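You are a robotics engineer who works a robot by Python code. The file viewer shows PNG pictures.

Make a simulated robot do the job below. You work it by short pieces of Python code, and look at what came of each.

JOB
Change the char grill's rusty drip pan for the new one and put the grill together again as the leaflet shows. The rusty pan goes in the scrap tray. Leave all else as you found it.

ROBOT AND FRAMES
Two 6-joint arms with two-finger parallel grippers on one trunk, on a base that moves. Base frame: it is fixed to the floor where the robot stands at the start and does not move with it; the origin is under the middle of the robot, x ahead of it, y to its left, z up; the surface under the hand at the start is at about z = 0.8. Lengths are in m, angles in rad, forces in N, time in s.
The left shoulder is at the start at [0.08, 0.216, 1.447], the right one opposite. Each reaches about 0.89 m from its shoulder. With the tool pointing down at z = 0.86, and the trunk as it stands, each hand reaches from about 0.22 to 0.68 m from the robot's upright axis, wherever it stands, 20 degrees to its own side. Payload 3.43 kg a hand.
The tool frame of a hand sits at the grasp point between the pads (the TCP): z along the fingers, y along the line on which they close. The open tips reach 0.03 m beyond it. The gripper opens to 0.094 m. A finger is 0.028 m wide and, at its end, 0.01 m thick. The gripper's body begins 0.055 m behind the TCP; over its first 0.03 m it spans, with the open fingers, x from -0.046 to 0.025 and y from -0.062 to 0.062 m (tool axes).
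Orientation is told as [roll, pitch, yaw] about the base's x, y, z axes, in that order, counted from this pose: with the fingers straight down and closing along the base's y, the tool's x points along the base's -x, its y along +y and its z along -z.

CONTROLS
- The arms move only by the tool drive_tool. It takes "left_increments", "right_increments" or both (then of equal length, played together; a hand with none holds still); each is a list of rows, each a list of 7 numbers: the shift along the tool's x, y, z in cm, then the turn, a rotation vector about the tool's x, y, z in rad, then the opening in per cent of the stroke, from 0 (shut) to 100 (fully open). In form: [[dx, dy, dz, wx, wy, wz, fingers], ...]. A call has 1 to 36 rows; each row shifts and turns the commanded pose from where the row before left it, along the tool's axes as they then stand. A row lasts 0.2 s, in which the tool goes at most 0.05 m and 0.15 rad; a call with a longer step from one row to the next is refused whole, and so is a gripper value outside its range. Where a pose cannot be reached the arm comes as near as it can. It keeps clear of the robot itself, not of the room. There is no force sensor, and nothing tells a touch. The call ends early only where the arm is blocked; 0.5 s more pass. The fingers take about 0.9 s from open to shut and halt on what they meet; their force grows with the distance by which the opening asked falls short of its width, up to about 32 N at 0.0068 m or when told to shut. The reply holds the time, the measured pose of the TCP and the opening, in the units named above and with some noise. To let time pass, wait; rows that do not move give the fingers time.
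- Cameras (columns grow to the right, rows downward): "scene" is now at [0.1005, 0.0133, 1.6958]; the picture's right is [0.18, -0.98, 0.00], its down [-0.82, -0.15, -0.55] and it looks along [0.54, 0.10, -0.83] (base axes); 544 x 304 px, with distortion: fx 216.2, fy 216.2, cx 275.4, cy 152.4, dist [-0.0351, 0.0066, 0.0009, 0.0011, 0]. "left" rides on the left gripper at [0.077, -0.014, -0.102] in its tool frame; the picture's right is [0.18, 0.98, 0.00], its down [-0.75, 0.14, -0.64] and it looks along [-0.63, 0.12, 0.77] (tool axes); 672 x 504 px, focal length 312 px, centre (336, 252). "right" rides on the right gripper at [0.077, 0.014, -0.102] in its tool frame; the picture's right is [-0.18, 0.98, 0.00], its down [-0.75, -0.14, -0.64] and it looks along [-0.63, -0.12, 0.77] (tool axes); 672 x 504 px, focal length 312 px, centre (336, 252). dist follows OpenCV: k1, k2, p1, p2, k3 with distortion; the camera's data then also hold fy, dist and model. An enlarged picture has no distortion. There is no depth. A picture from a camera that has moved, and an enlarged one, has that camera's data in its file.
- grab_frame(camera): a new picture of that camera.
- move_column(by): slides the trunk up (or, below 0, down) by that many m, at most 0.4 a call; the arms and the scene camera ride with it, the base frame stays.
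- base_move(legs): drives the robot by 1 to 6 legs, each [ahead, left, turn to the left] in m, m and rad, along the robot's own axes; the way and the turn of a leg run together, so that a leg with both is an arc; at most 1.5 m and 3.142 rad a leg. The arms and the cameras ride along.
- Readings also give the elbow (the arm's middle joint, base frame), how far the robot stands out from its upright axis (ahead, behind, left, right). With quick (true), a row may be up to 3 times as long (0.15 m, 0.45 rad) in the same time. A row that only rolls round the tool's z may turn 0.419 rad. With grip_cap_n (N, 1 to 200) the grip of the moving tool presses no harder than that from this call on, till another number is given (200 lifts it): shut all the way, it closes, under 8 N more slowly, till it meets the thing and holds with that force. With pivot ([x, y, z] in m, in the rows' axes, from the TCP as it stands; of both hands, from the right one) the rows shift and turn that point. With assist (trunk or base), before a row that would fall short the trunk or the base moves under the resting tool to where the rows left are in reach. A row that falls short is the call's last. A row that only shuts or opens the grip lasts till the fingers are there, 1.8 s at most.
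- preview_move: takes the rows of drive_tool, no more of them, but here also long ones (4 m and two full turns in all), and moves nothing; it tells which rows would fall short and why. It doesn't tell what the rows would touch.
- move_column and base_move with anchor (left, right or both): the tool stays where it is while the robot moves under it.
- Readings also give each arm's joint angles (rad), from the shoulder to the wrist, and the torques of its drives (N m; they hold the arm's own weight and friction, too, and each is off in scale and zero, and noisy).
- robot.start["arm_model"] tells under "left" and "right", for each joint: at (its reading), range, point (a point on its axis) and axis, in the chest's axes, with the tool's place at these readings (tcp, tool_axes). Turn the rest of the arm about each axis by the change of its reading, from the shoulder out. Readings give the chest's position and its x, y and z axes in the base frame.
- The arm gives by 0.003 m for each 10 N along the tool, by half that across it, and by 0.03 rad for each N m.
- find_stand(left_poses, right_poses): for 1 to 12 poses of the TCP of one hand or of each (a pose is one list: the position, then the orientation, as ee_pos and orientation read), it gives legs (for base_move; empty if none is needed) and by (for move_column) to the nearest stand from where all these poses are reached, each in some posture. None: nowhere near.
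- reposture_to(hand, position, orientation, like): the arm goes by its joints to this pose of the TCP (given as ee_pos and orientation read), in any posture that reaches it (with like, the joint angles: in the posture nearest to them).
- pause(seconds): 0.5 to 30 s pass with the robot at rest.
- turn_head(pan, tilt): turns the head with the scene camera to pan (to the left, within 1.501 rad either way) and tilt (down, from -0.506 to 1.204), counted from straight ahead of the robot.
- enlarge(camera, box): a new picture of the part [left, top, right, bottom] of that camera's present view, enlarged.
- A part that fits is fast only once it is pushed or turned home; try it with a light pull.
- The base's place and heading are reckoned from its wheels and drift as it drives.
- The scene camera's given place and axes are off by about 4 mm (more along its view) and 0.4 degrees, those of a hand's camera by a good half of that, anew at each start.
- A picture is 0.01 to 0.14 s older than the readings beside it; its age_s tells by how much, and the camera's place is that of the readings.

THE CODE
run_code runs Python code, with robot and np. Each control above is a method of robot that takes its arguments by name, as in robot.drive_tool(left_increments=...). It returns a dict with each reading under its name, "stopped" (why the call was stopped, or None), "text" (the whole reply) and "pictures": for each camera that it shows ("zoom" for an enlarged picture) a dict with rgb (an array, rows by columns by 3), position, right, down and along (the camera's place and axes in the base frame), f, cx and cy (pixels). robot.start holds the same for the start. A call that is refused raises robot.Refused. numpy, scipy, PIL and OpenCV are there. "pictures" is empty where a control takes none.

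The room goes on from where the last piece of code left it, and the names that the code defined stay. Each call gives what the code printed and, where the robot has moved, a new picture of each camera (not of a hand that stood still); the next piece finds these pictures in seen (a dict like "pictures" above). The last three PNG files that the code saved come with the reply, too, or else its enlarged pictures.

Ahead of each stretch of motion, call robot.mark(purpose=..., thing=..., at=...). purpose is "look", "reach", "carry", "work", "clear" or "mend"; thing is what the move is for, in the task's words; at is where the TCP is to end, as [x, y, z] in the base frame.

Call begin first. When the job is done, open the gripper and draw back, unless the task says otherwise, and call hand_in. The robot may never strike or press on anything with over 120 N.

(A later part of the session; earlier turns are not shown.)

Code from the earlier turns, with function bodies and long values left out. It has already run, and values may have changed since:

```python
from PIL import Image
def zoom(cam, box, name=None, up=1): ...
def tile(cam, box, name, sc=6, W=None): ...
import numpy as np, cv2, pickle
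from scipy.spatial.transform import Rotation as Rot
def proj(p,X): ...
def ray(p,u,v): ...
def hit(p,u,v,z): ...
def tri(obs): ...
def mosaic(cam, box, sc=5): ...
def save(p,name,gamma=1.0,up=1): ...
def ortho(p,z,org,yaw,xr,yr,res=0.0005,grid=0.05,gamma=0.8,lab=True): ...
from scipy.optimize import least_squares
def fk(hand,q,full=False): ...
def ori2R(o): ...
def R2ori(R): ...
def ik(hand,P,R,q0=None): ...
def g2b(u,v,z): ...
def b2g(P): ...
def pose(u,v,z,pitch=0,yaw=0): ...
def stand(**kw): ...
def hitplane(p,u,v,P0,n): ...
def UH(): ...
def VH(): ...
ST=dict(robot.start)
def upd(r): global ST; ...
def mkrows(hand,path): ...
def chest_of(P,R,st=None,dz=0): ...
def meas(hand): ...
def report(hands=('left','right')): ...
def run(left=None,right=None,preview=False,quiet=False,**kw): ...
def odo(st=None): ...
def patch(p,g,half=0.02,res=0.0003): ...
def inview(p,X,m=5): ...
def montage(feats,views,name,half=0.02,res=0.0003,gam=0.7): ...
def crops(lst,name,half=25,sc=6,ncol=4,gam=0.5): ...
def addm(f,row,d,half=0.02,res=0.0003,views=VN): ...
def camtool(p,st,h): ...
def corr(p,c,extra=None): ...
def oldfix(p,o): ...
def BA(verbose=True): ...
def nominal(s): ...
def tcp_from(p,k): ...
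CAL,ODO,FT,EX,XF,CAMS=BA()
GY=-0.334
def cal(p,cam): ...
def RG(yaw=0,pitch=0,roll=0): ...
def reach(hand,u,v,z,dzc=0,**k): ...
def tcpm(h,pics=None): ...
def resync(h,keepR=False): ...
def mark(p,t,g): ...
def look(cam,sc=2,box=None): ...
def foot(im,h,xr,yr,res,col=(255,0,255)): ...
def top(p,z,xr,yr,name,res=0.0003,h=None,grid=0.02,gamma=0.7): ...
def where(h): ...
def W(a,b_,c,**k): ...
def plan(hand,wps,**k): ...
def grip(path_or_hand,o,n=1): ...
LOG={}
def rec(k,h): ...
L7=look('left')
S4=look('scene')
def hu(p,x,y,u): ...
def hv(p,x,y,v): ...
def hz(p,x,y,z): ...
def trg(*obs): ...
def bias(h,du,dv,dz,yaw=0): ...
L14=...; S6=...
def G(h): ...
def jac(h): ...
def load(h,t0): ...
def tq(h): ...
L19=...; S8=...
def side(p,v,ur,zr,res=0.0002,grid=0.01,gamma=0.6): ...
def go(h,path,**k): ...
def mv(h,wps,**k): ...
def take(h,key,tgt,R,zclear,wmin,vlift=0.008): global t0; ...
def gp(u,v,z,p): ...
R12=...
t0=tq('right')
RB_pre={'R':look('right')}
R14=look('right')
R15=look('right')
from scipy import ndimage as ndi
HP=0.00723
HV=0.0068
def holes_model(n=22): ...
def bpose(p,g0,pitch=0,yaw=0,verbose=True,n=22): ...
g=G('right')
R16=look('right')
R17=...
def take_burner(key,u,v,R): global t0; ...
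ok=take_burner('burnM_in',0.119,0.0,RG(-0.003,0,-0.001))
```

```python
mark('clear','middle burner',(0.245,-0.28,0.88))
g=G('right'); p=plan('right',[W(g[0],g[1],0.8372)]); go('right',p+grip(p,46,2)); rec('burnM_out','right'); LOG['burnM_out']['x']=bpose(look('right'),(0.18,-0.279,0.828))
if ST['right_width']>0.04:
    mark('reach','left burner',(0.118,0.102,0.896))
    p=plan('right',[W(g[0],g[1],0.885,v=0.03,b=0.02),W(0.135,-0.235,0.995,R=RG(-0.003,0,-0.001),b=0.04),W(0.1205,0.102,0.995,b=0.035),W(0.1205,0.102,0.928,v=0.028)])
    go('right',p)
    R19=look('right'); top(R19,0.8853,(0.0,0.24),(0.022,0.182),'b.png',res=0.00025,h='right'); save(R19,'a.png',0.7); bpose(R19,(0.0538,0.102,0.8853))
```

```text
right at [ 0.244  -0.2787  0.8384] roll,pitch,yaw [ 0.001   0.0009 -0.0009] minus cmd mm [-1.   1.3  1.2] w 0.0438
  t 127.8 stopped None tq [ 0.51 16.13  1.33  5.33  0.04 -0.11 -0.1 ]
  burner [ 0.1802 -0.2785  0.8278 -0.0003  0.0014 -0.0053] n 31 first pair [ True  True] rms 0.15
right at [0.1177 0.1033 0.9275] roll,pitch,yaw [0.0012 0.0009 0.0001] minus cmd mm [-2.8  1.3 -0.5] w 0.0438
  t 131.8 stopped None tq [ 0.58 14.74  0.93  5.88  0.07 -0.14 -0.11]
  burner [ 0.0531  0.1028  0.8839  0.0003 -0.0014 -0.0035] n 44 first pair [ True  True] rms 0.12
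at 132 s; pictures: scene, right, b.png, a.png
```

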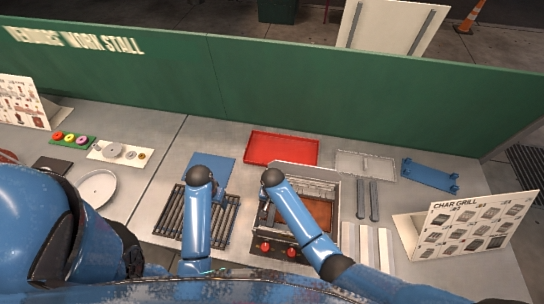

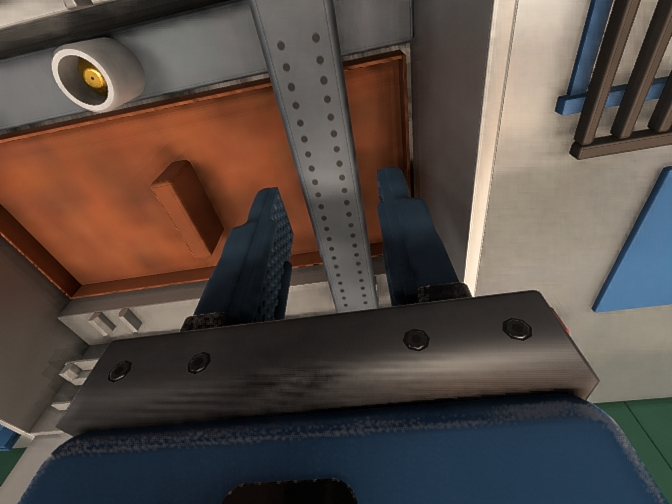

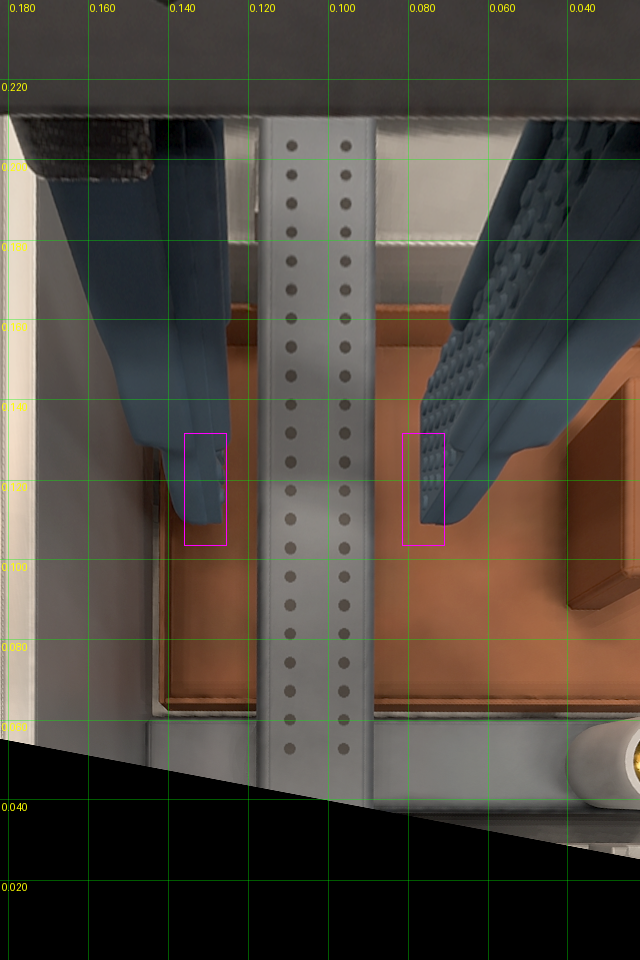

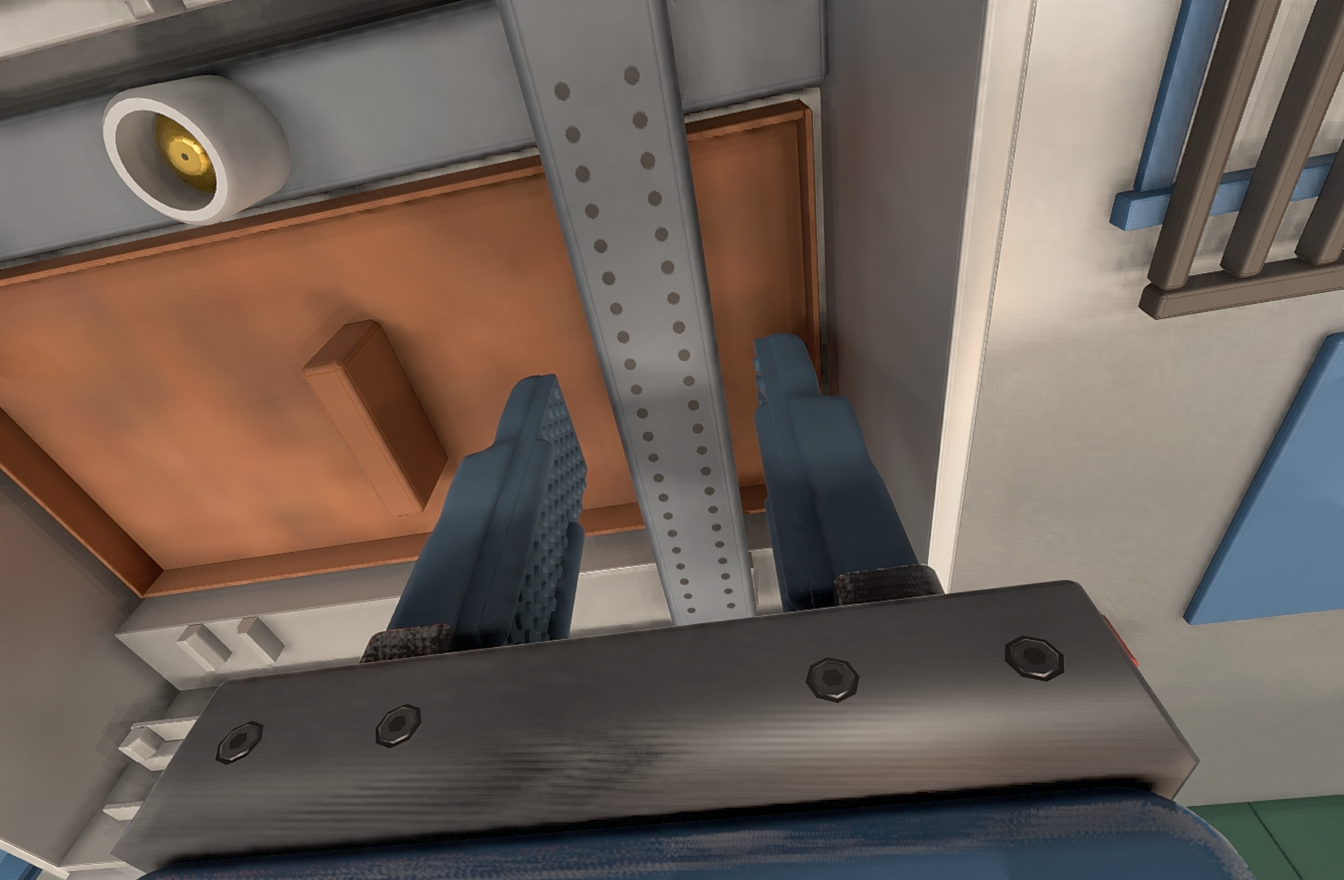

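```python
ok=take_burner('burnL_in',0.1203,0.1017,RG(-0.003,0,-0.001))
if ok:
    mark('carry','left burner',(0.245,-0.224,0.839))
    p=plan('right',[W(0.122,-0.228,0.995,b=0.03),W(0.245,-0.224,0.90,R=RG(-0.002,0),b=0.04),W(0.245,-0.224,0.852,v=0.025,b=0),W(0.245,-0.224,0.8376,v=0.006)],acc=0.012,vend=0.003)
    go('right',p)
    R20=look('right'); save(R20,'a.png',0.7); bpose(R20,(0.18,-0.224,0.828))
    S16=look('scene'); top(S16,0.833,(-0.02,0.28),(-0.17,0.17),'c.png',res=0.0003)
```

```text
right at [0.1176 0.1018 0.8957] roll,pitch,yaw [ 0.001   0.0016 -0.0003] minus cmd mm [-2.7  0.1 -0.1] w 0.0438
  t 132.8 stopped None tq [ 0.21 14.31  1.17  6.12  0.11 -0.03 -0.05]
right at [0.1175 0.1017 0.8954] roll,pitch,yaw [ 0.0011  0.0017 -0.0003] minus cmd mm [-2.8 -0.  -0.4] w 0.03
  t 133.7 stopped None tq [ 0.61 15.02  0.97  5.15  0.09  0.08 -0.06]
  burner [ 0.0536  0.1029  0.8847 -0.0009 -0.0001 -0.0045] n 34 first pair [ True  True] rms 0.16
right at [0.1201 0.1011 0.995 ] roll,pitch,yaw [0.0016 0.0032 0.0009] minus cmd mm [-2.4 -0.6 -0. ] w 0.03
  t 136.1 stopped None tq [ 0.84 16.82  0.86  6.06  0.1   0.06 -0.12]
  load [ 6.51  3.64  0.53 -0.71  1.25  0.07] fz only 3.7 dtq [ 0.63  2.51 -0.06 -0.01  0.09 -0.07]
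  burner [ 0.0562  0.1016  0.9847 -0.0003  0.0012 -0.0029] n 34 first pair [ True  True] rms 0.14
right at [ 0.2447 -0.2223  0.8396] roll,pitch,yaw [-0.0035 -0.0024  0.0002] minus cmd mm [-0.3  1.7  2. ] w 0.03
  t 140.0 stopped None tq [ 0.33 17.41  0.79  6.36  0.06 -0.11 -0.09]
  burner [ 0.1817 -0.2226  0.8284 -0.0021 -0.0056 -0.0038] n 30 first pair [ True  True] rms 0.16
at 140 s; pictures: scene, right, a.png, c.png
```

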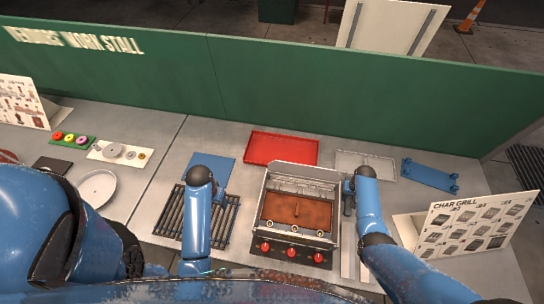

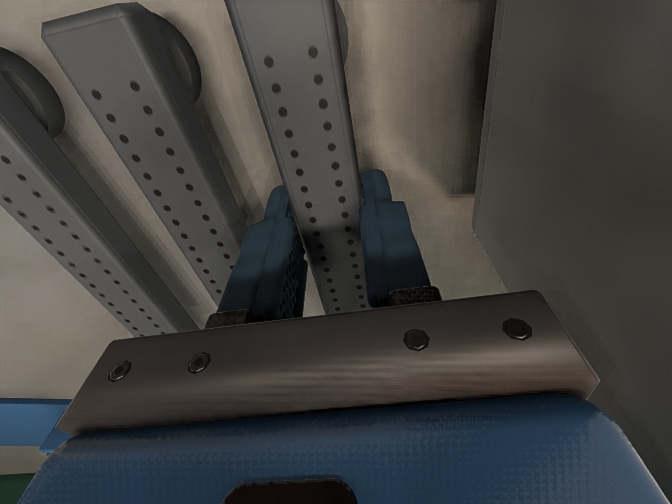

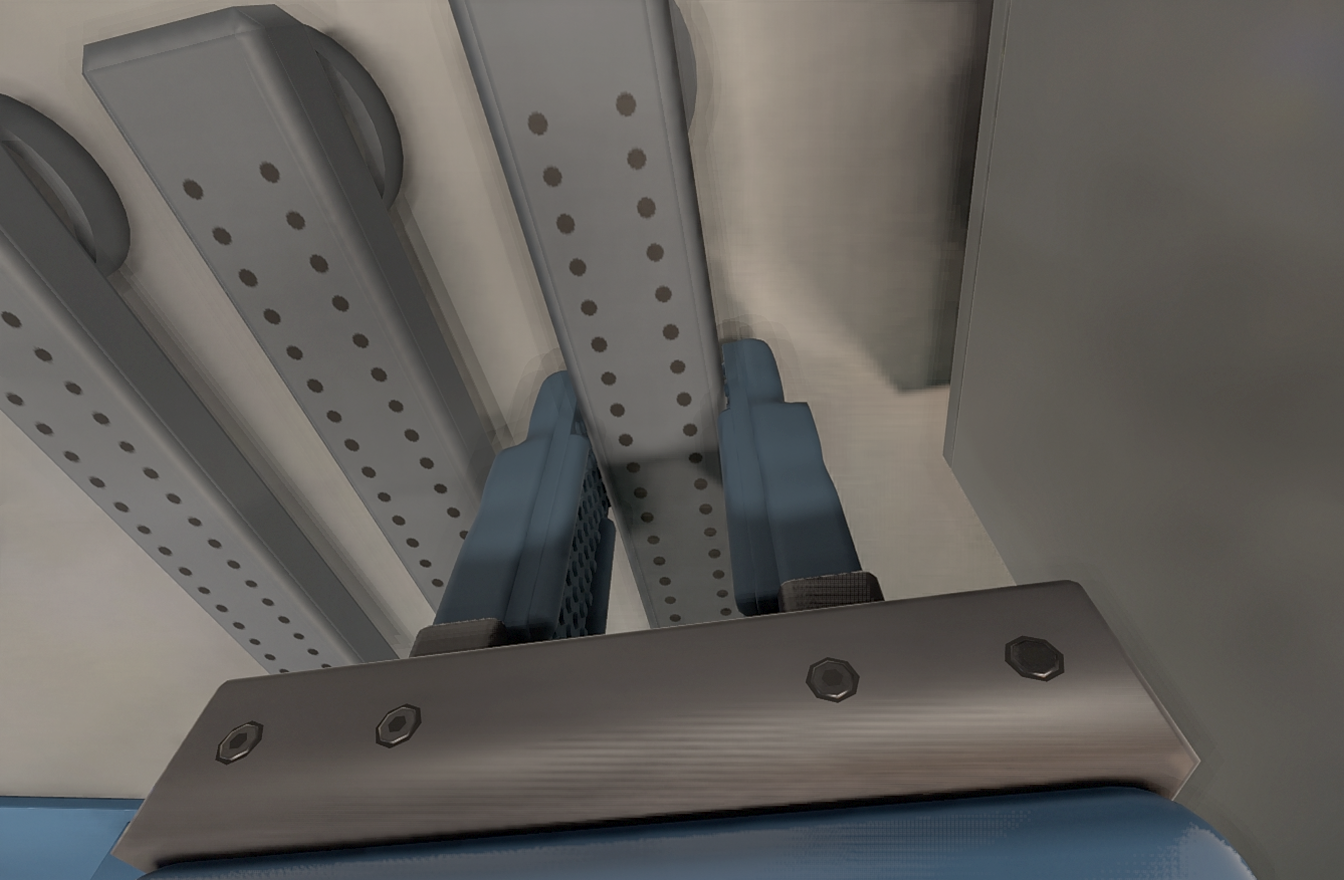

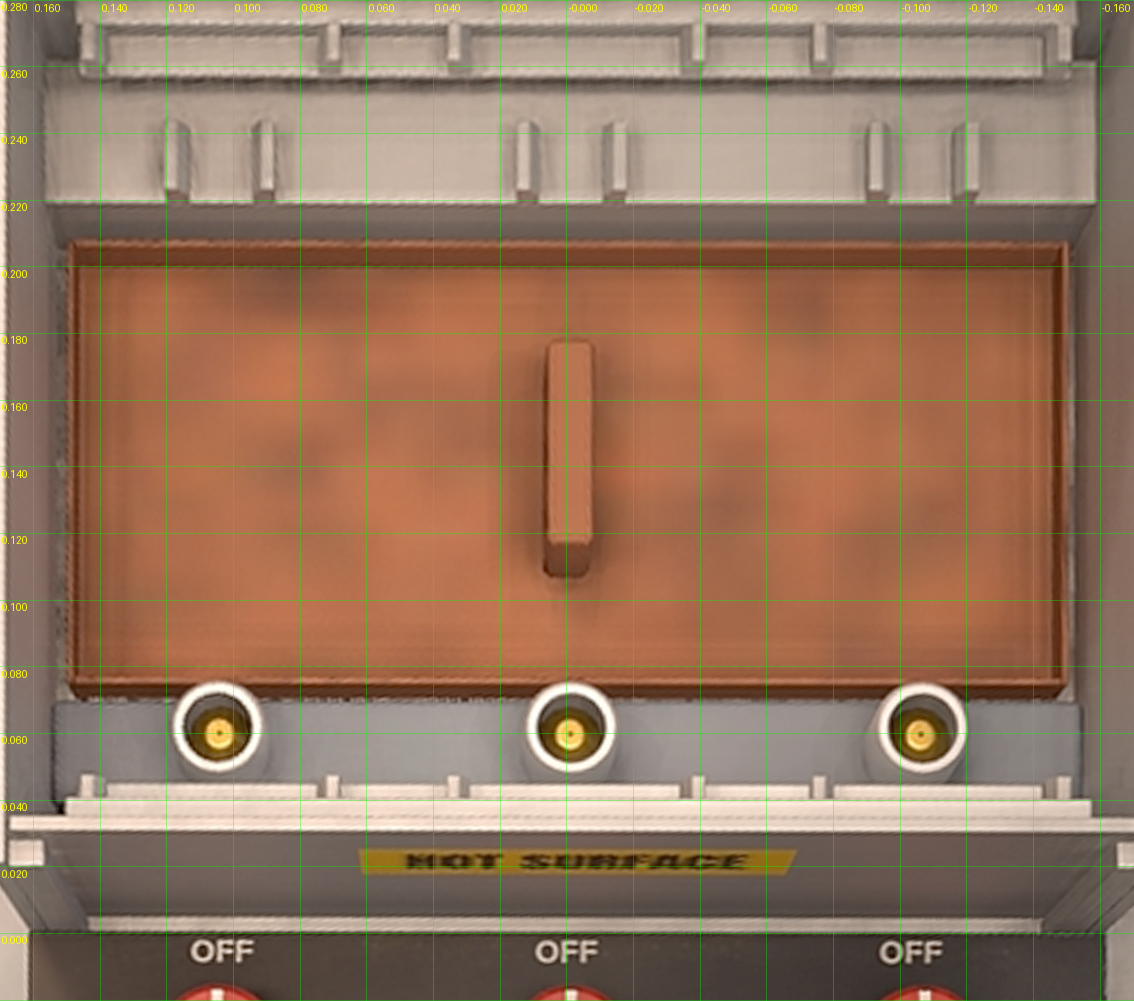

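```python
def so(x,y,p=None,z=0.833): 
    p=p or S16; return (p,*gp(0.28-y*0.0003,0.17-x*0.0003,z,p))
print('rim RR',trg(so(1068,242),(R19,140,598),(R17,352,566)))
print('rim FR',trg(so(1065,680),(R17,122,247),(R12,469,174)))
print('rim FL',trg(so(67,679),(R19,811,108)))
print('floor RR',trg(so(1052,267),(R19,163,570),(R17,368,538)))
print('handle near-left top',trg(so(550,540),(R19,341,364)),'far-left',trg(so(550,341),(R19,421,511)))
print('handle near-right top',trg(so(591,540),(R19,306,371)))
print('shelf corner',trg(so(1096,203),(R19,113,635),(R17,331,603)))
print('manifold RL',trg(so(53,701),(R19,826,80)))
print('collar M',trg(so(571,726),(R19,165,160)),'R',trg(so(922,727),(R17,157,151)))
print('fin top front R lane',trg(so(877,191),(R19,248,620)))
for z in(0.86,0.88,0.9):
    print(z,[ (u,[reach('left',u,0.125,z,dzc=d) for d in(0,-0.1,-0.15,-0.2)]) for u in(0.41,0.44)])
for z in(0.845,):
    print(z,[reach('right',0.44,-0.3,z,dzc=d) for d in(0,-0.1,-0.15,-0.2,-0.25)])
top(S16,0.816,(0.3,0.6),(-0.5,0.35),'a.png',res=0.0005,grid=0.02)
```

```text
rim RR (array([ 0.2036, -0.1489,  0.8408]), array([0.5, 1.5, 1. ]))
rim FR (array([ 0.0728, -0.1472,  0.8423]), array([0.7, 0.4, 0.4]))
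rim FL (array([0.0683, 0.1463, 0.8614]), array([0.1, 0.1]))
floor RR (array([ 0.2024, -0.1472,  0.8253]), array([0.7, 1.6, 0.9]))
handle near-left top (array([0.1101, 0.0057, 0.8545]), array([0.8, 0.8])) far-left (array([0.1677, 0.0054, 0.8561]), array([1., 1.]))
handle near-right top (array([ 0.1104, -0.0064,  0.8539]), array([0.7, 0.7]))
shelf corner (array([ 0.2082, -0.1538,  0.8567]), array([0.5, 1.3, 0.8]))
manifold RL (array([0.0652, 0.152 , 0.8493]), array([0., 0.]))
collar M (array([0.0517, 0.0005, 0.8671]), array([1.4, 1.4])) R (array([ 0.052 , -0.1009,  0.8686]), array([0.4, 0.4]))
fin top front R lane (array([ 0.2102, -0.0904,  0.857 ]), array([1.9, 1.9]))
0.86 [(0.41, [np.float64(69.6), np.float64(22.9), np.float64(3.8), np.float64(0.0)]), (0.44, [np.float64(91.1), np.float64(45.4), np.float64(26.7), np.float64(11.0)])]
0.88 [(0.41, [np.float64(59.4), np.float64(14.9), np.float64(0.0), np.float64(0.0)]), (0.44, [np.float64(81.1), np.float64(37.6), np.float64(20.1), np.float64(5.5)])]
0.9 [(0.41, [np.float64(49.6), np.float64(7.4), np.float64(0.0), np.float64(0.0)]), (0.44, [np.float64(71.5), np.float64(30.2), np.float64(13.9), np.float64(0.4)])]
0.845 [np.float64(96.9), np.float64(49.5), np.float64(29.9), np.float64(13.2), np.float64(0.0)]
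at 140 s; pictures: a.png
```

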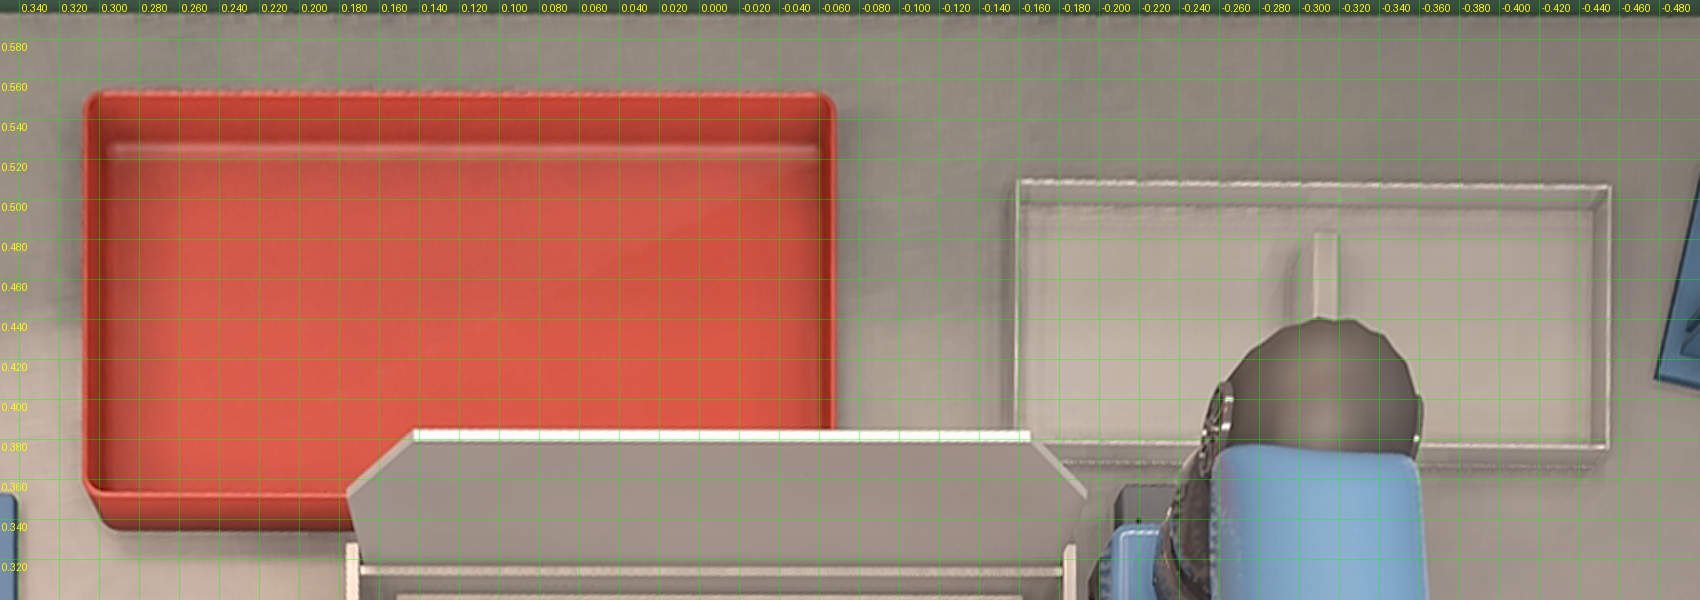

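```python
PH=-0.22
def armpts(h,u,v,z,dzc=0,**k):
    q,e=ik(h,*chest_of(g2b(u,v,z),RG(**k),dz=dzc)); P,R,pts=fk(h,q,True)
    A=np.array(ST['chest axes']).T; c=np.array(ST['chest position'])+[0,0,dzc]
    return e,q,np.array([b2g(A@p+c) for p in pts])
GP=np.array([[0.26,v,1.025-max(0,abs(v)-0.122)] for v in np.linspace(-0.16,0.16,65)])
def guard_clear(pts):
    a,b=pts[5],pts[4]; b=a+(b-a)*1.45
    return min(np.linalg.norm(GP-(a+(b-a)*t),axis=1).min() for t in np.linspace(0,1,60))
for h,pt,d in [('left',(0.134,0,0.8615),0),('left',(0.134,0,1.0),0),('left',(0.134,0,1.085),0),('left',(0.15,0.05,1.085),0),('left',(0.25,0.1,1.085),0),('left',(0.42,0.135,1.075),0),
               ('left',(0.42,0.135,0.87),-0.205),('left',(0.42,0.135,0.842),-0.205),('left',(0.43,0.135,0.842),-0.205),('left',(0.44,0.135,0.842),-0.205),('left',(0.42,0.135,0.842),-0.12),
               ('right',(0.441,-0.307,1.07),0),('right',(0.441,-0.307,0.8385),-0.19),('right',(0.441,-0.307,0.8385),-0.205),('right',(0.441,-0.307,0.8385),-0.22),('right',(0.3,-0.2,1.085),0),('right',(0.134,-0.05,1.085),0),('right',(0.134,0,1.05),0),('right',(0.134,0,0.8615),0)]:
    e,q,pts=armpts(h,*pt,dzc=d,pitch=PH); print(h,pt,d,'err',round(e*1000,1),'q',np.round(q,2),'axis-guard',round(guard_clear(pts),3),'elbow',np.round(pts[3],3))
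print('tray rim',trg((S16,*gp(0.6-494*0.0005,0.35-90*0.0005,0.816,S16)),(R19,1138,663)))
ims=[np.array(top(p,0.835,(0.3,0.58),(-0.1,0.35),None,res=0.0006,grid=0.02)) for p in (CAMS['S2'],S16)]
Image.fromarray(np.hstack(ims)).save('a.png')
```

```text
left (0.134, 0, 0.8615) 0 err 0.0 q [-0.69  0.1   0.    1.33 -0.15 -1.26  0.72] axis-guard 0.175 elbow [-0.15   0.196  1.143]
left (0.134, 0, 1.0) 0 err 0.0 q [-0.69  0.08  0.    1.79 -0.14 -1.7   0.66] axis-guard 0.245 elbow [-0.154  0.199  1.142]
left (0.134, 0, 1.085) 0 err 0.0 q [-0.69  0.15  0.    1.98 -0.15 -1.95  0.62] axis-guard 0.31 elbow [-0.134  0.183  1.148]
left (0.15, 0.05, 1.085) 0 err 0.0 q [-0.55  0.11  0.    2.03 -0.12 -1.95  0.49] axis-guard 0.301 elbow [-0.139  0.2    1.145]
left (0.25, 0.1, 1.085) 0 err 0.0 q [-0.33  0.29  0.    1.79 -0.07 -1.87  0.3 ] axis-guard 0.252 elbow [-0.074  0.196  1.164]
left (0.42, 0.135, 1.075) 0 err 0.0 q [-0.18  0.74  0.    1.   -0.04 -1.53  0.18] axis-guard 0.23 elbow [0.061 0.192 1.257]
left (0.42, 0.135, 0.87) -0.205 err 0.0 q [-0.18  0.74  0.    1.   -0.04 -1.53  0.18] axis-guard 0.042 elbow [0.061 0.192 1.052]
left (0.42, 0.135, 0.842) -0.205 err 0.0 q [-0.18  0.74  0.    0.92 -0.04 -1.44  0.18] axis-guard 0.029 elbow [0.061 0.192 1.052]
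left (0.43, 0.135, 0.842) -0.205 err 0.0 q [-0.18  0.78  0.    0.84 -0.04 -1.4   0.18] axis-guard 0.033 elbow [0.071 0.191 1.064]
left (0.44, 0.135, 0.842) -0.205 err 0.0 q [-0.18  0.83  0.    0.74 -0.04 -1.36  0.18] axis-guard 0.038 elbow [0.082 0.19  1.078]
left (0.42, 0.135, 0.842) -0.12 err 0.0 q [-0.18  0.86  0.    0.42 -0.04 -1.06  0.2 ] axis-guard 0.06 elbow [0.087 0.188 1.171]
right (0.441, -0.307, 1.07) 0 err 0.0 q [ 0.2   0.83  0.    0.82  0.04 -1.43 -0.19] axis-guard 0.28 elbow [ 0.083 -0.246  1.283]
right (0.441, -0.307, 0.8385) -0.19 err 0.0 q [ 0.2   0.86  0.    0.64  0.04 -1.28 -0.2 ] axis-guard 0.135 elbow [ 0.088 -0.247  1.101]
right (0.441, -0.307, 0.8385) -0.205 err 0.0 q [ 0.2   0.84  0.    0.71  0.04 -1.34 -0.2 ] axis-guard 0.13 elbow [ 0.085 -0.247  1.081]
right (0.441, -0.307, 0.8385) -0.22 err 0.0 q [ 0.2   0.83  0.    0.78  0.04 -1.39 -0.2 ] axis-guard 0.127 elbow [ 0.083 -0.246  1.064]
right (0.3, -0.2, 1.085) 0 err 0.0 q [ 0.03  0.35  0.    1.69  0.   -1.82 -0.02] axis-guard 0.246 elbow [-0.044 -0.194  1.173]
right (0.134, -0.05, 1.085) 0 err 0.0 q [-0.44  0.01  0.    2.15 -0.1  -1.96  0.4 ] axis-guard 0.311 elbow [-0.167 -0.172  1.138]
right (0.134, 0, 1.05) 0 err 0.0 q [-0.57  0.03  0.    2.01 -0.12 -1.85  0.53] axis-guard 0.282 elbow [-0.162 -0.163  1.14 ]
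right (0.134, 0, 0.8615) 0 err 0.0 q [-0.57  0.01  0.    1.44 -0.13 -1.26  0.6 ] axis-guard 0.175 elbow [-0.171 -0.169  1.138]
tray rim (array([0.3404, 0.2993, 0.8375]), array([0.6, 0.6]))
at 140 s; pictures: a.png
```

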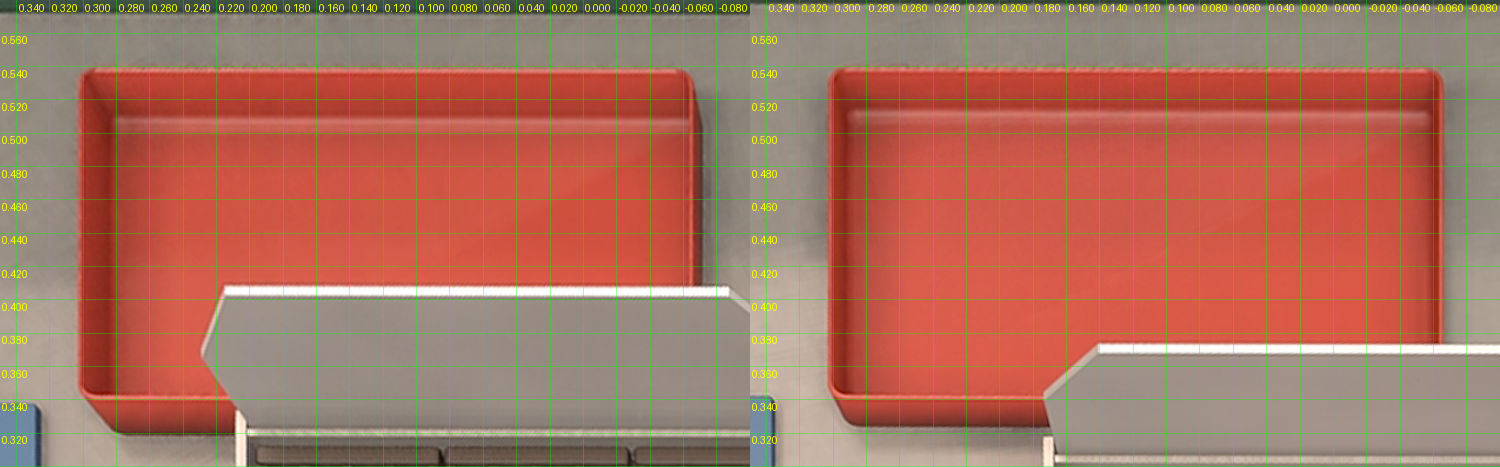

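```python
print('guard shoulder',trg((CAMS['S2'],604,250),(CAMS['S3'],585,216)),trg((CAMS['S2'],632,233),(CAMS['S3'],624,199)))
for u in(0.415,0.42,0.43):
  for d in(-0.09,-0.10,-0.11,-0.12,-0.13):
    e,q,pts=armpts('left',u,0.14,0.842,dzc=d,pitch=PH); print(u,d,'err',round(e*1000,1),'elb',round(q[3],2),'clear',round(guard_clear(pts),3))
for d in(-0.13,-0.14,-0.15,-0.16,-0.17):
    e,q,pts=armpts('right',0.441,-0.307,0.8385,dzc=d,pitch=PH); print(d,'err',round(e*1000,1),'elb',round(q[3],2))
```

```text
guard shoulder (array([0.2599, 0.1534, 0.9803]), array([1.1, 1.1])) (array([0.2564, 0.1193, 1.0244]), array([0.4, 0.4]))
0.415 -0.09 err 6.4 elb 0.22 clear 0.072
0.415 -0.1 err 1.7 elb 0.22 clear 0.071
0.415 -0.11 err 0.0 elb 0.42 clear 0.062
0.415 -0.12 err 0.0 elb 0.53 clear 0.056
0.415 -0.13 err 0.0 elb 0.61 clear 0.052
0.42 -0.09 err 10.2 elb 0.22 clear 0.074
0.42 -0.1 err 5.4 elb 0.22 clear 0.073
0.42 -0.11 err 0.8 elb 0.22 clear 0.072
0.42 -0.12 err 0.0 elb 0.44 clear 0.061
0.42 -0.13 err 0.0 elb 0.54 clear 0.056
0.43 -0.09 err 17.7 elb 0.22 clear 0.077
0.43 -0.1 err 13.0 elb 0.22 clear 0.076
0.43 -0.11 err 8.4 elb 0.22 clear 0.075
0.43 -0.12 err 4.0 elb 0.22 clear 0.074
0.43 -0.13 err 0.0 elb 0.29 clear 0.07
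-0.13 err 10.5 elb 0.22
-0.14 err 6.3 elb 0.22
-0.15 err 2.2 elb 0.22
-0.16 err 0.0 elb 0.37
-0.17 err 0.0 elb 0.49
at 140 s; pictures: none, as the robot has not moved
```

```python
cs=[]
for S_,L_ in((S4,L7),(S6,L14),(S8,L19)):
    c=proj(S_,L_['position']); cs.append((S_,tuple(np.round(c)))); print(c,b2g(L_['position']))
crops(cs,'a.png',half=45,sc=6,ncol=3,gam=0.7)
```

```text
[615.8403 420.7996] [0.0571 0.0876 1.084 ]
[971.4117 463.7708] [ 0.0535 -0.0145  1.0674]
[1131.0127  492.7305] [ 0.0543 -0.1162  1.0669]
at 140 s; pictures: a.png
```

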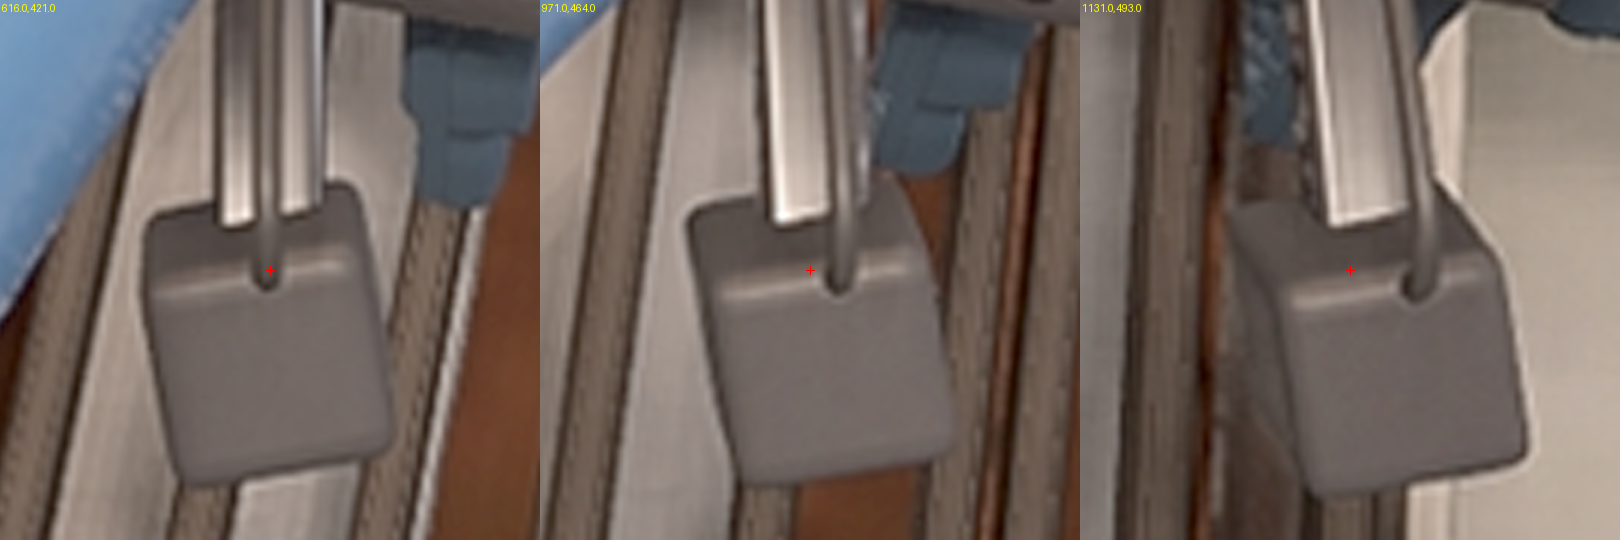

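```python
mark('clear','left burner',(0.245,-0.224,0.88))
g=G('right'); p=plan('right',[W(g[0],g[1],0.8372)]); go('right',p+grip(p,46,2)); rec('burnL_out','right'); LOG['burnL_out']['x']=bpose(look('right'),(0.1815,-0.2226,0.828))
if ST['right_width']>0.04:
    mark('reach','rusty drip pan',(0.134,0,0.8615))
    pr=plan('right',[W(g[0],g[1],0.89,v=0.03,b=0.02),W(0.33,-0.28,0.99,o=33,b=0.05),W(0.441,-0.307,1.04,R=RG(-0.008,PH))])
    pl=plan('left',[W(0.09,0.2,1.0,o=33,b=0.05),W(0.135,0.0,0.99,R=RG(0,PH-0.002),b=0.04),W(0.135,0.0,0.895,v=0.03)])
    run(pl,pr,preview=True); run(pl,pr); where('left'); where('right')
    L21=look('left'); top(L21,0.855,(0.04,0.24),(-0.16,0.16),'a.png',res=0.0003,h='left'); save(L21,'b.png',0.7)
    R21=look('right'); save(R21,'c.png',0.7)
```

```text
right at [ 0.2444 -0.2224  0.8394] roll,pitch,yaw [-0.0034 -0.0023  0.0003] minus cmd mm [-0.6  1.6  2.2] w 0.0436
  t 141.0 stopped None tq [ 0.63 16.15  1.06  4.91  0.04 -0.09 -0.06]
  burner [ 0.1812 -0.2227  0.8277 -0.0003  0.0001 -0.0038] n 31 first pair [ True  True] rms 0.15
12 rows: every row is in reach
left g [0.135  0.0006 0.8932] err mm(u,v,z) [ 0.   0.6 -1.8] rot err [0.001  0.002  0.0014] w 0.0308
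right g [ 0.4419 -0.3058  1.0408] err mm(u,v,z) [0.9 1.2 0.8] rot err [0.002  0.0039 0.0009] w 0.0308
t 143.8 chest z 1.4999 stopped None
left at [0.1356 0.0006 0.8937] roll,pitch,yaw [ 0.0012 -0.2214  0.0022] minus cmd mm [ 0.6  0.6 -1.3] w 0.0308
right at [ 0.4419 -0.3051  1.0409] roll,pitch,yaw [ 0.0023 -0.2186 -0.0081] minus cmd mm [0.9 1.9 0.9] w 0.0308
at 144 s; pictures: scene, right, left, a.png, b.png, c.png
```

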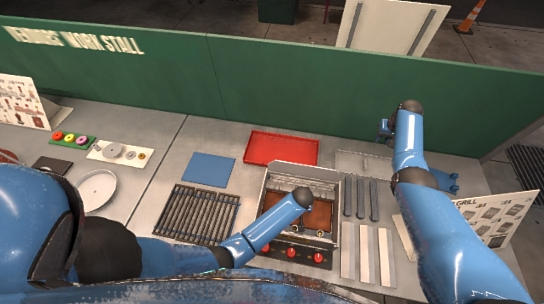

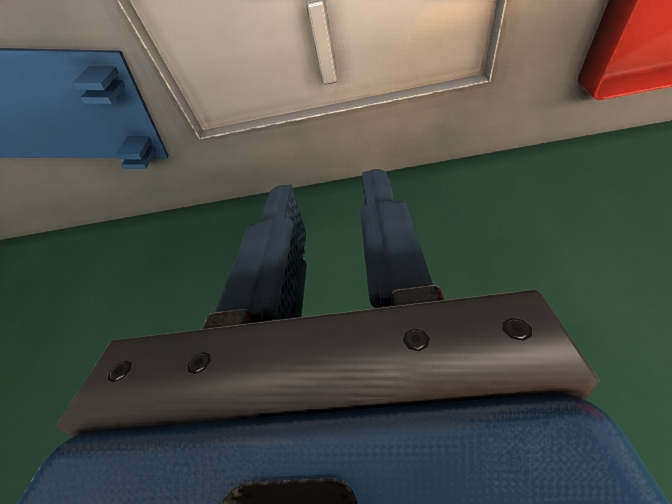

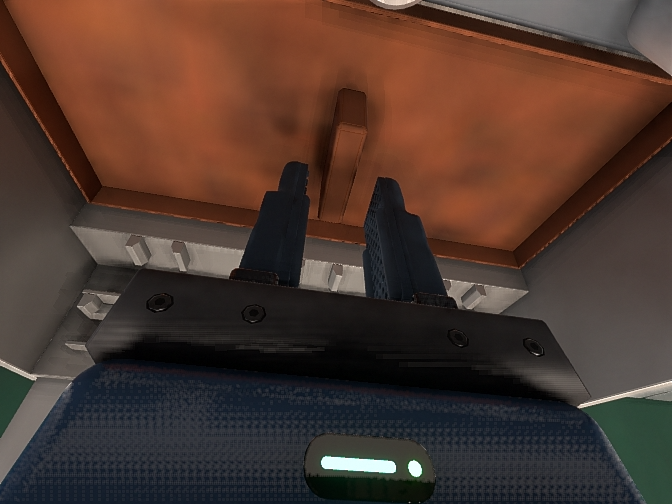

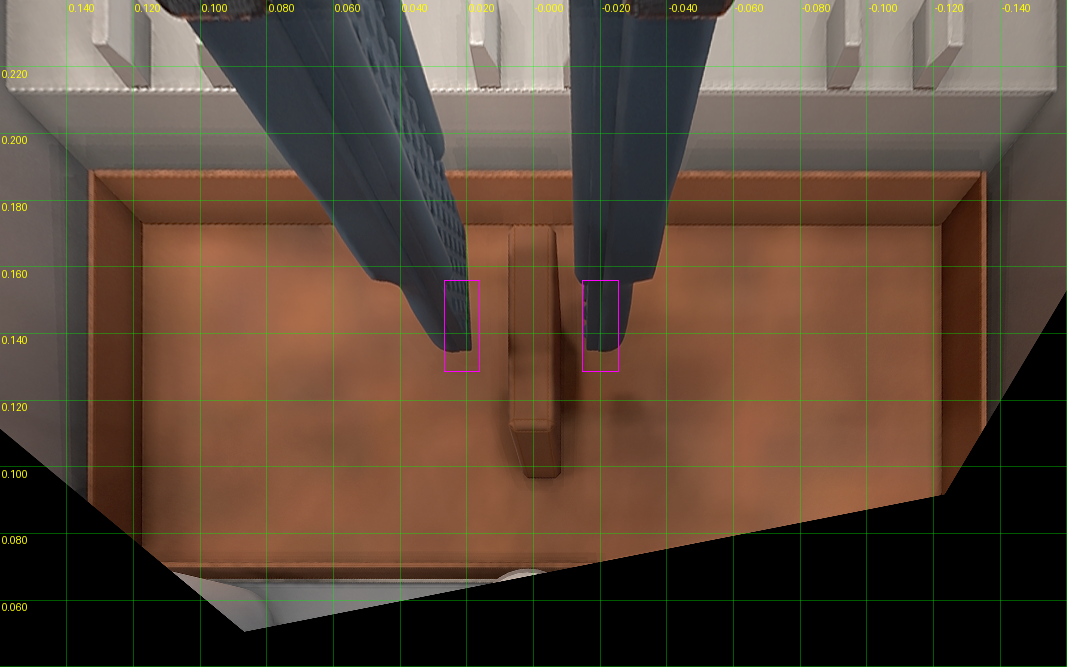

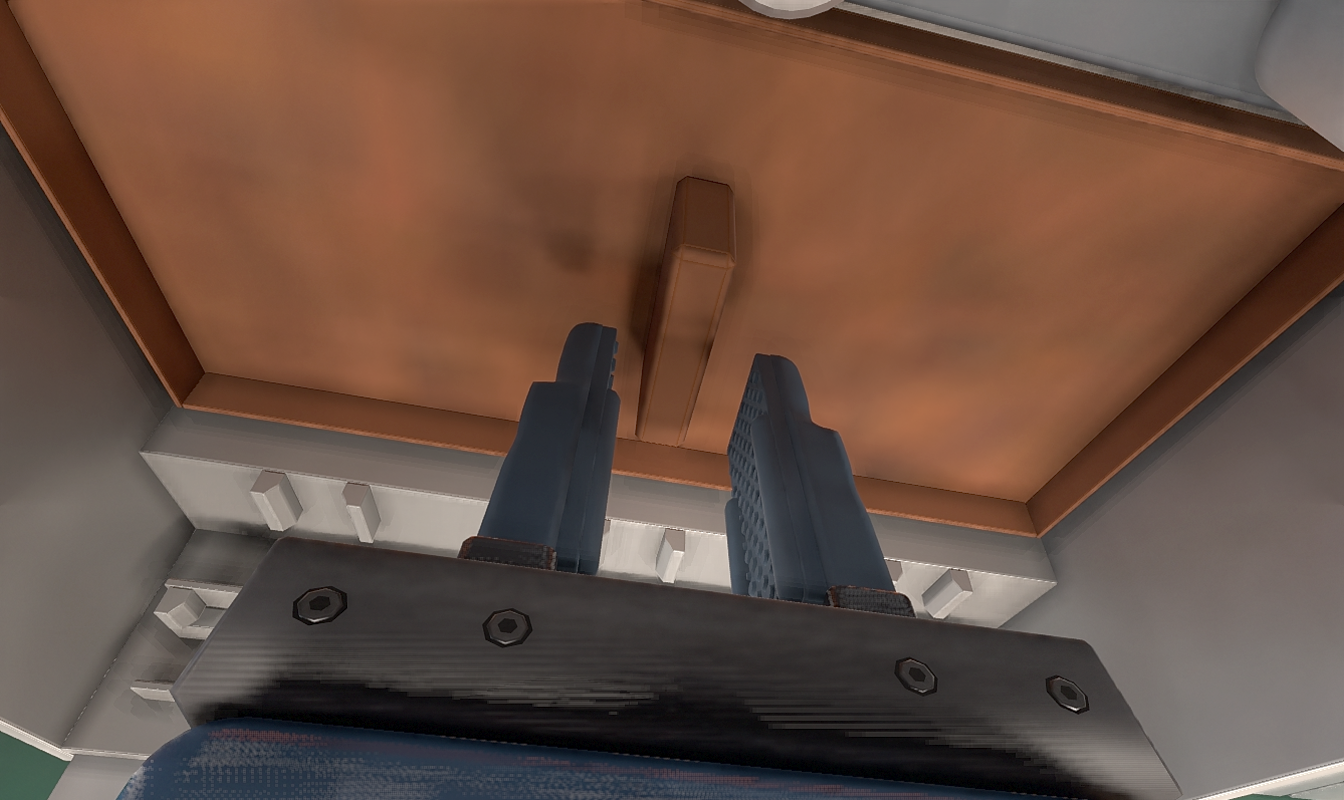

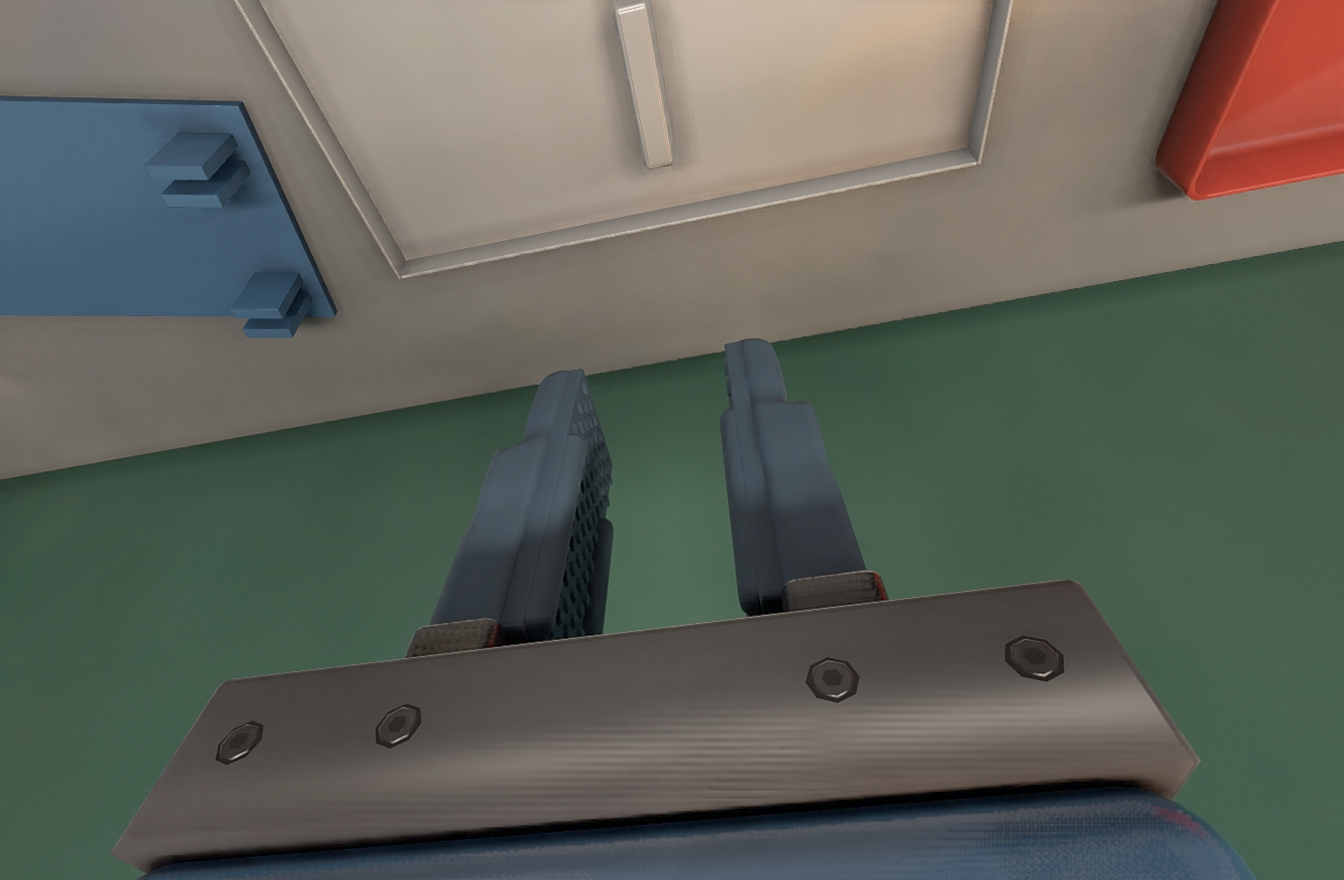

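```python
mv('left',[W(0.134,0.0,0.8628,R=RG(-0.001,PH-0.001),v=0.012)]); t0=tq('left')
go('left',grip('left',0,2)); rec('pan_in','left'); L22=look('left'); LOG['pan_in']['pic']=L22
if 0.010<ST['left_width']<0.017:
    mark('carry','rusty drip pan',(0.42,0.14,0.842))
    mv('left',[W(0.134,0,0.870,v=0.0035,b=0),W(0.1335,0,0.90,v=0.008,b=0),W(0.1335,0,0.985,v=0.02)],acc=0.007); load('left',t0)
    L23=look('left'); save(L22,'a.png',0.7); save(L23,'b.png',0.7); save(look('scene'),'c.png',0.7)
```

```text
left at [0.1324 0.0005 0.8621] roll,pitch,yaw [-0.0001 -0.2225  0.0016] minus cmd mm [-1.6  0.5 -0.7] w 0.0308
  t 144.9 stopped None tq [ 0.97 10.79  2.18  5.64 -0.2   0.34 -0.07]
left at [0.1324 0.0003 0.8611] roll,pitch,yaw [-0.0007 -0.2206 -0.007 ] minus cmd mm [-1.6  0.3 -1.7] w 0.0179
  t 145.8 stopped None tq [ 0.82  9.78  2.21  5.88 -0.34  0.15 -0.03]
at 146 s; pictures: scene, left, 1093_zoom.png, 1094_zoom.png, 1095_zoom.png
```

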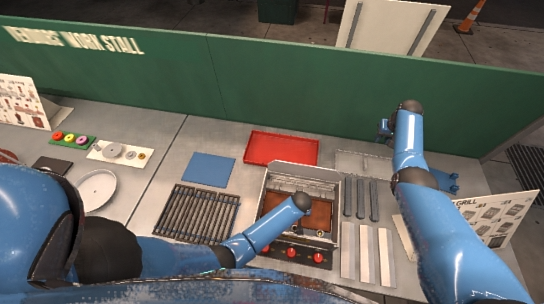

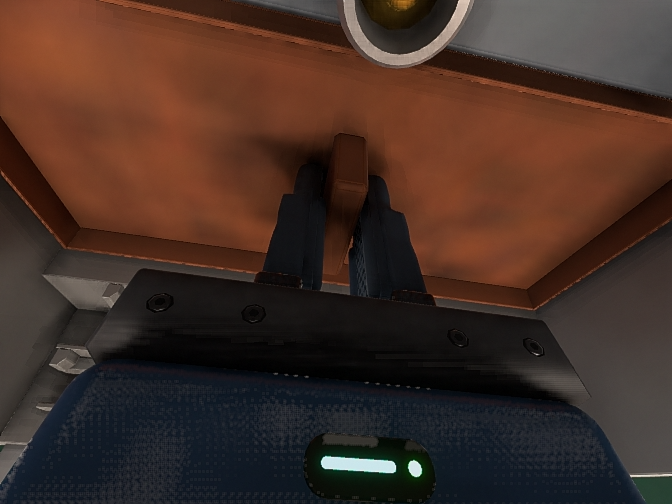

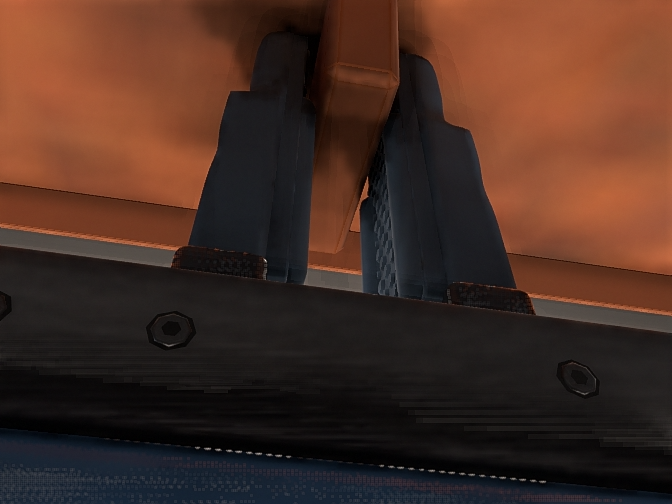

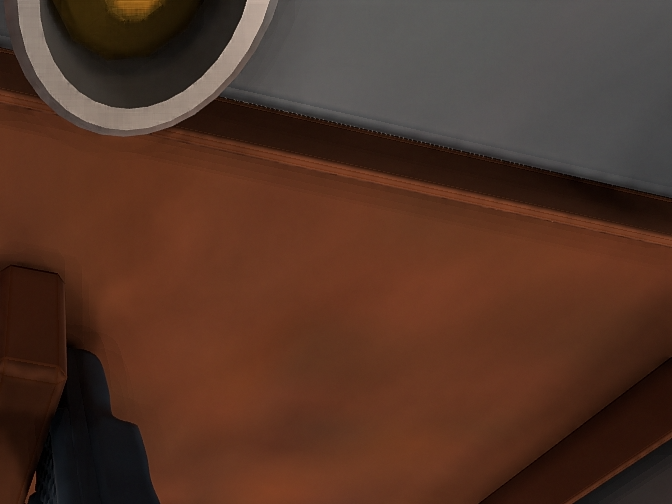

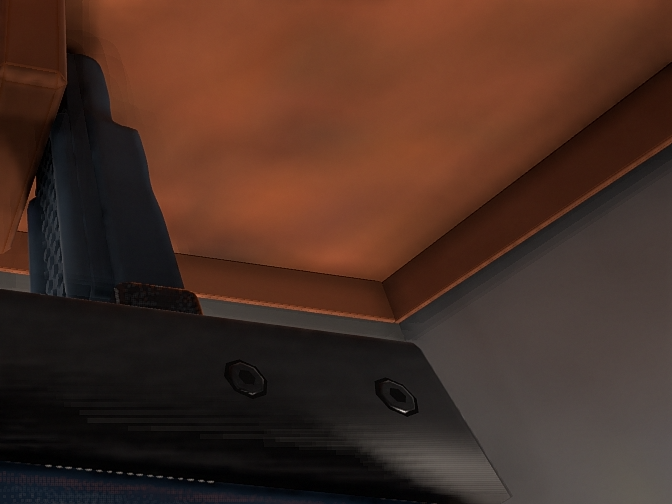

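```python
upd(robot.pause(seconds=0.5)); where('left'); L22=look('left'); save(L22,'a.png',0.6)
```

```text
left at [0.1324 0.0003 0.8611] roll,pitch,yaw [-0.0007 -0.2206 -0.007 ] minus cmd mm [-1.6  0.3 -1.7] w 0.0179
at 146 s; pictures: scene, a.png
```

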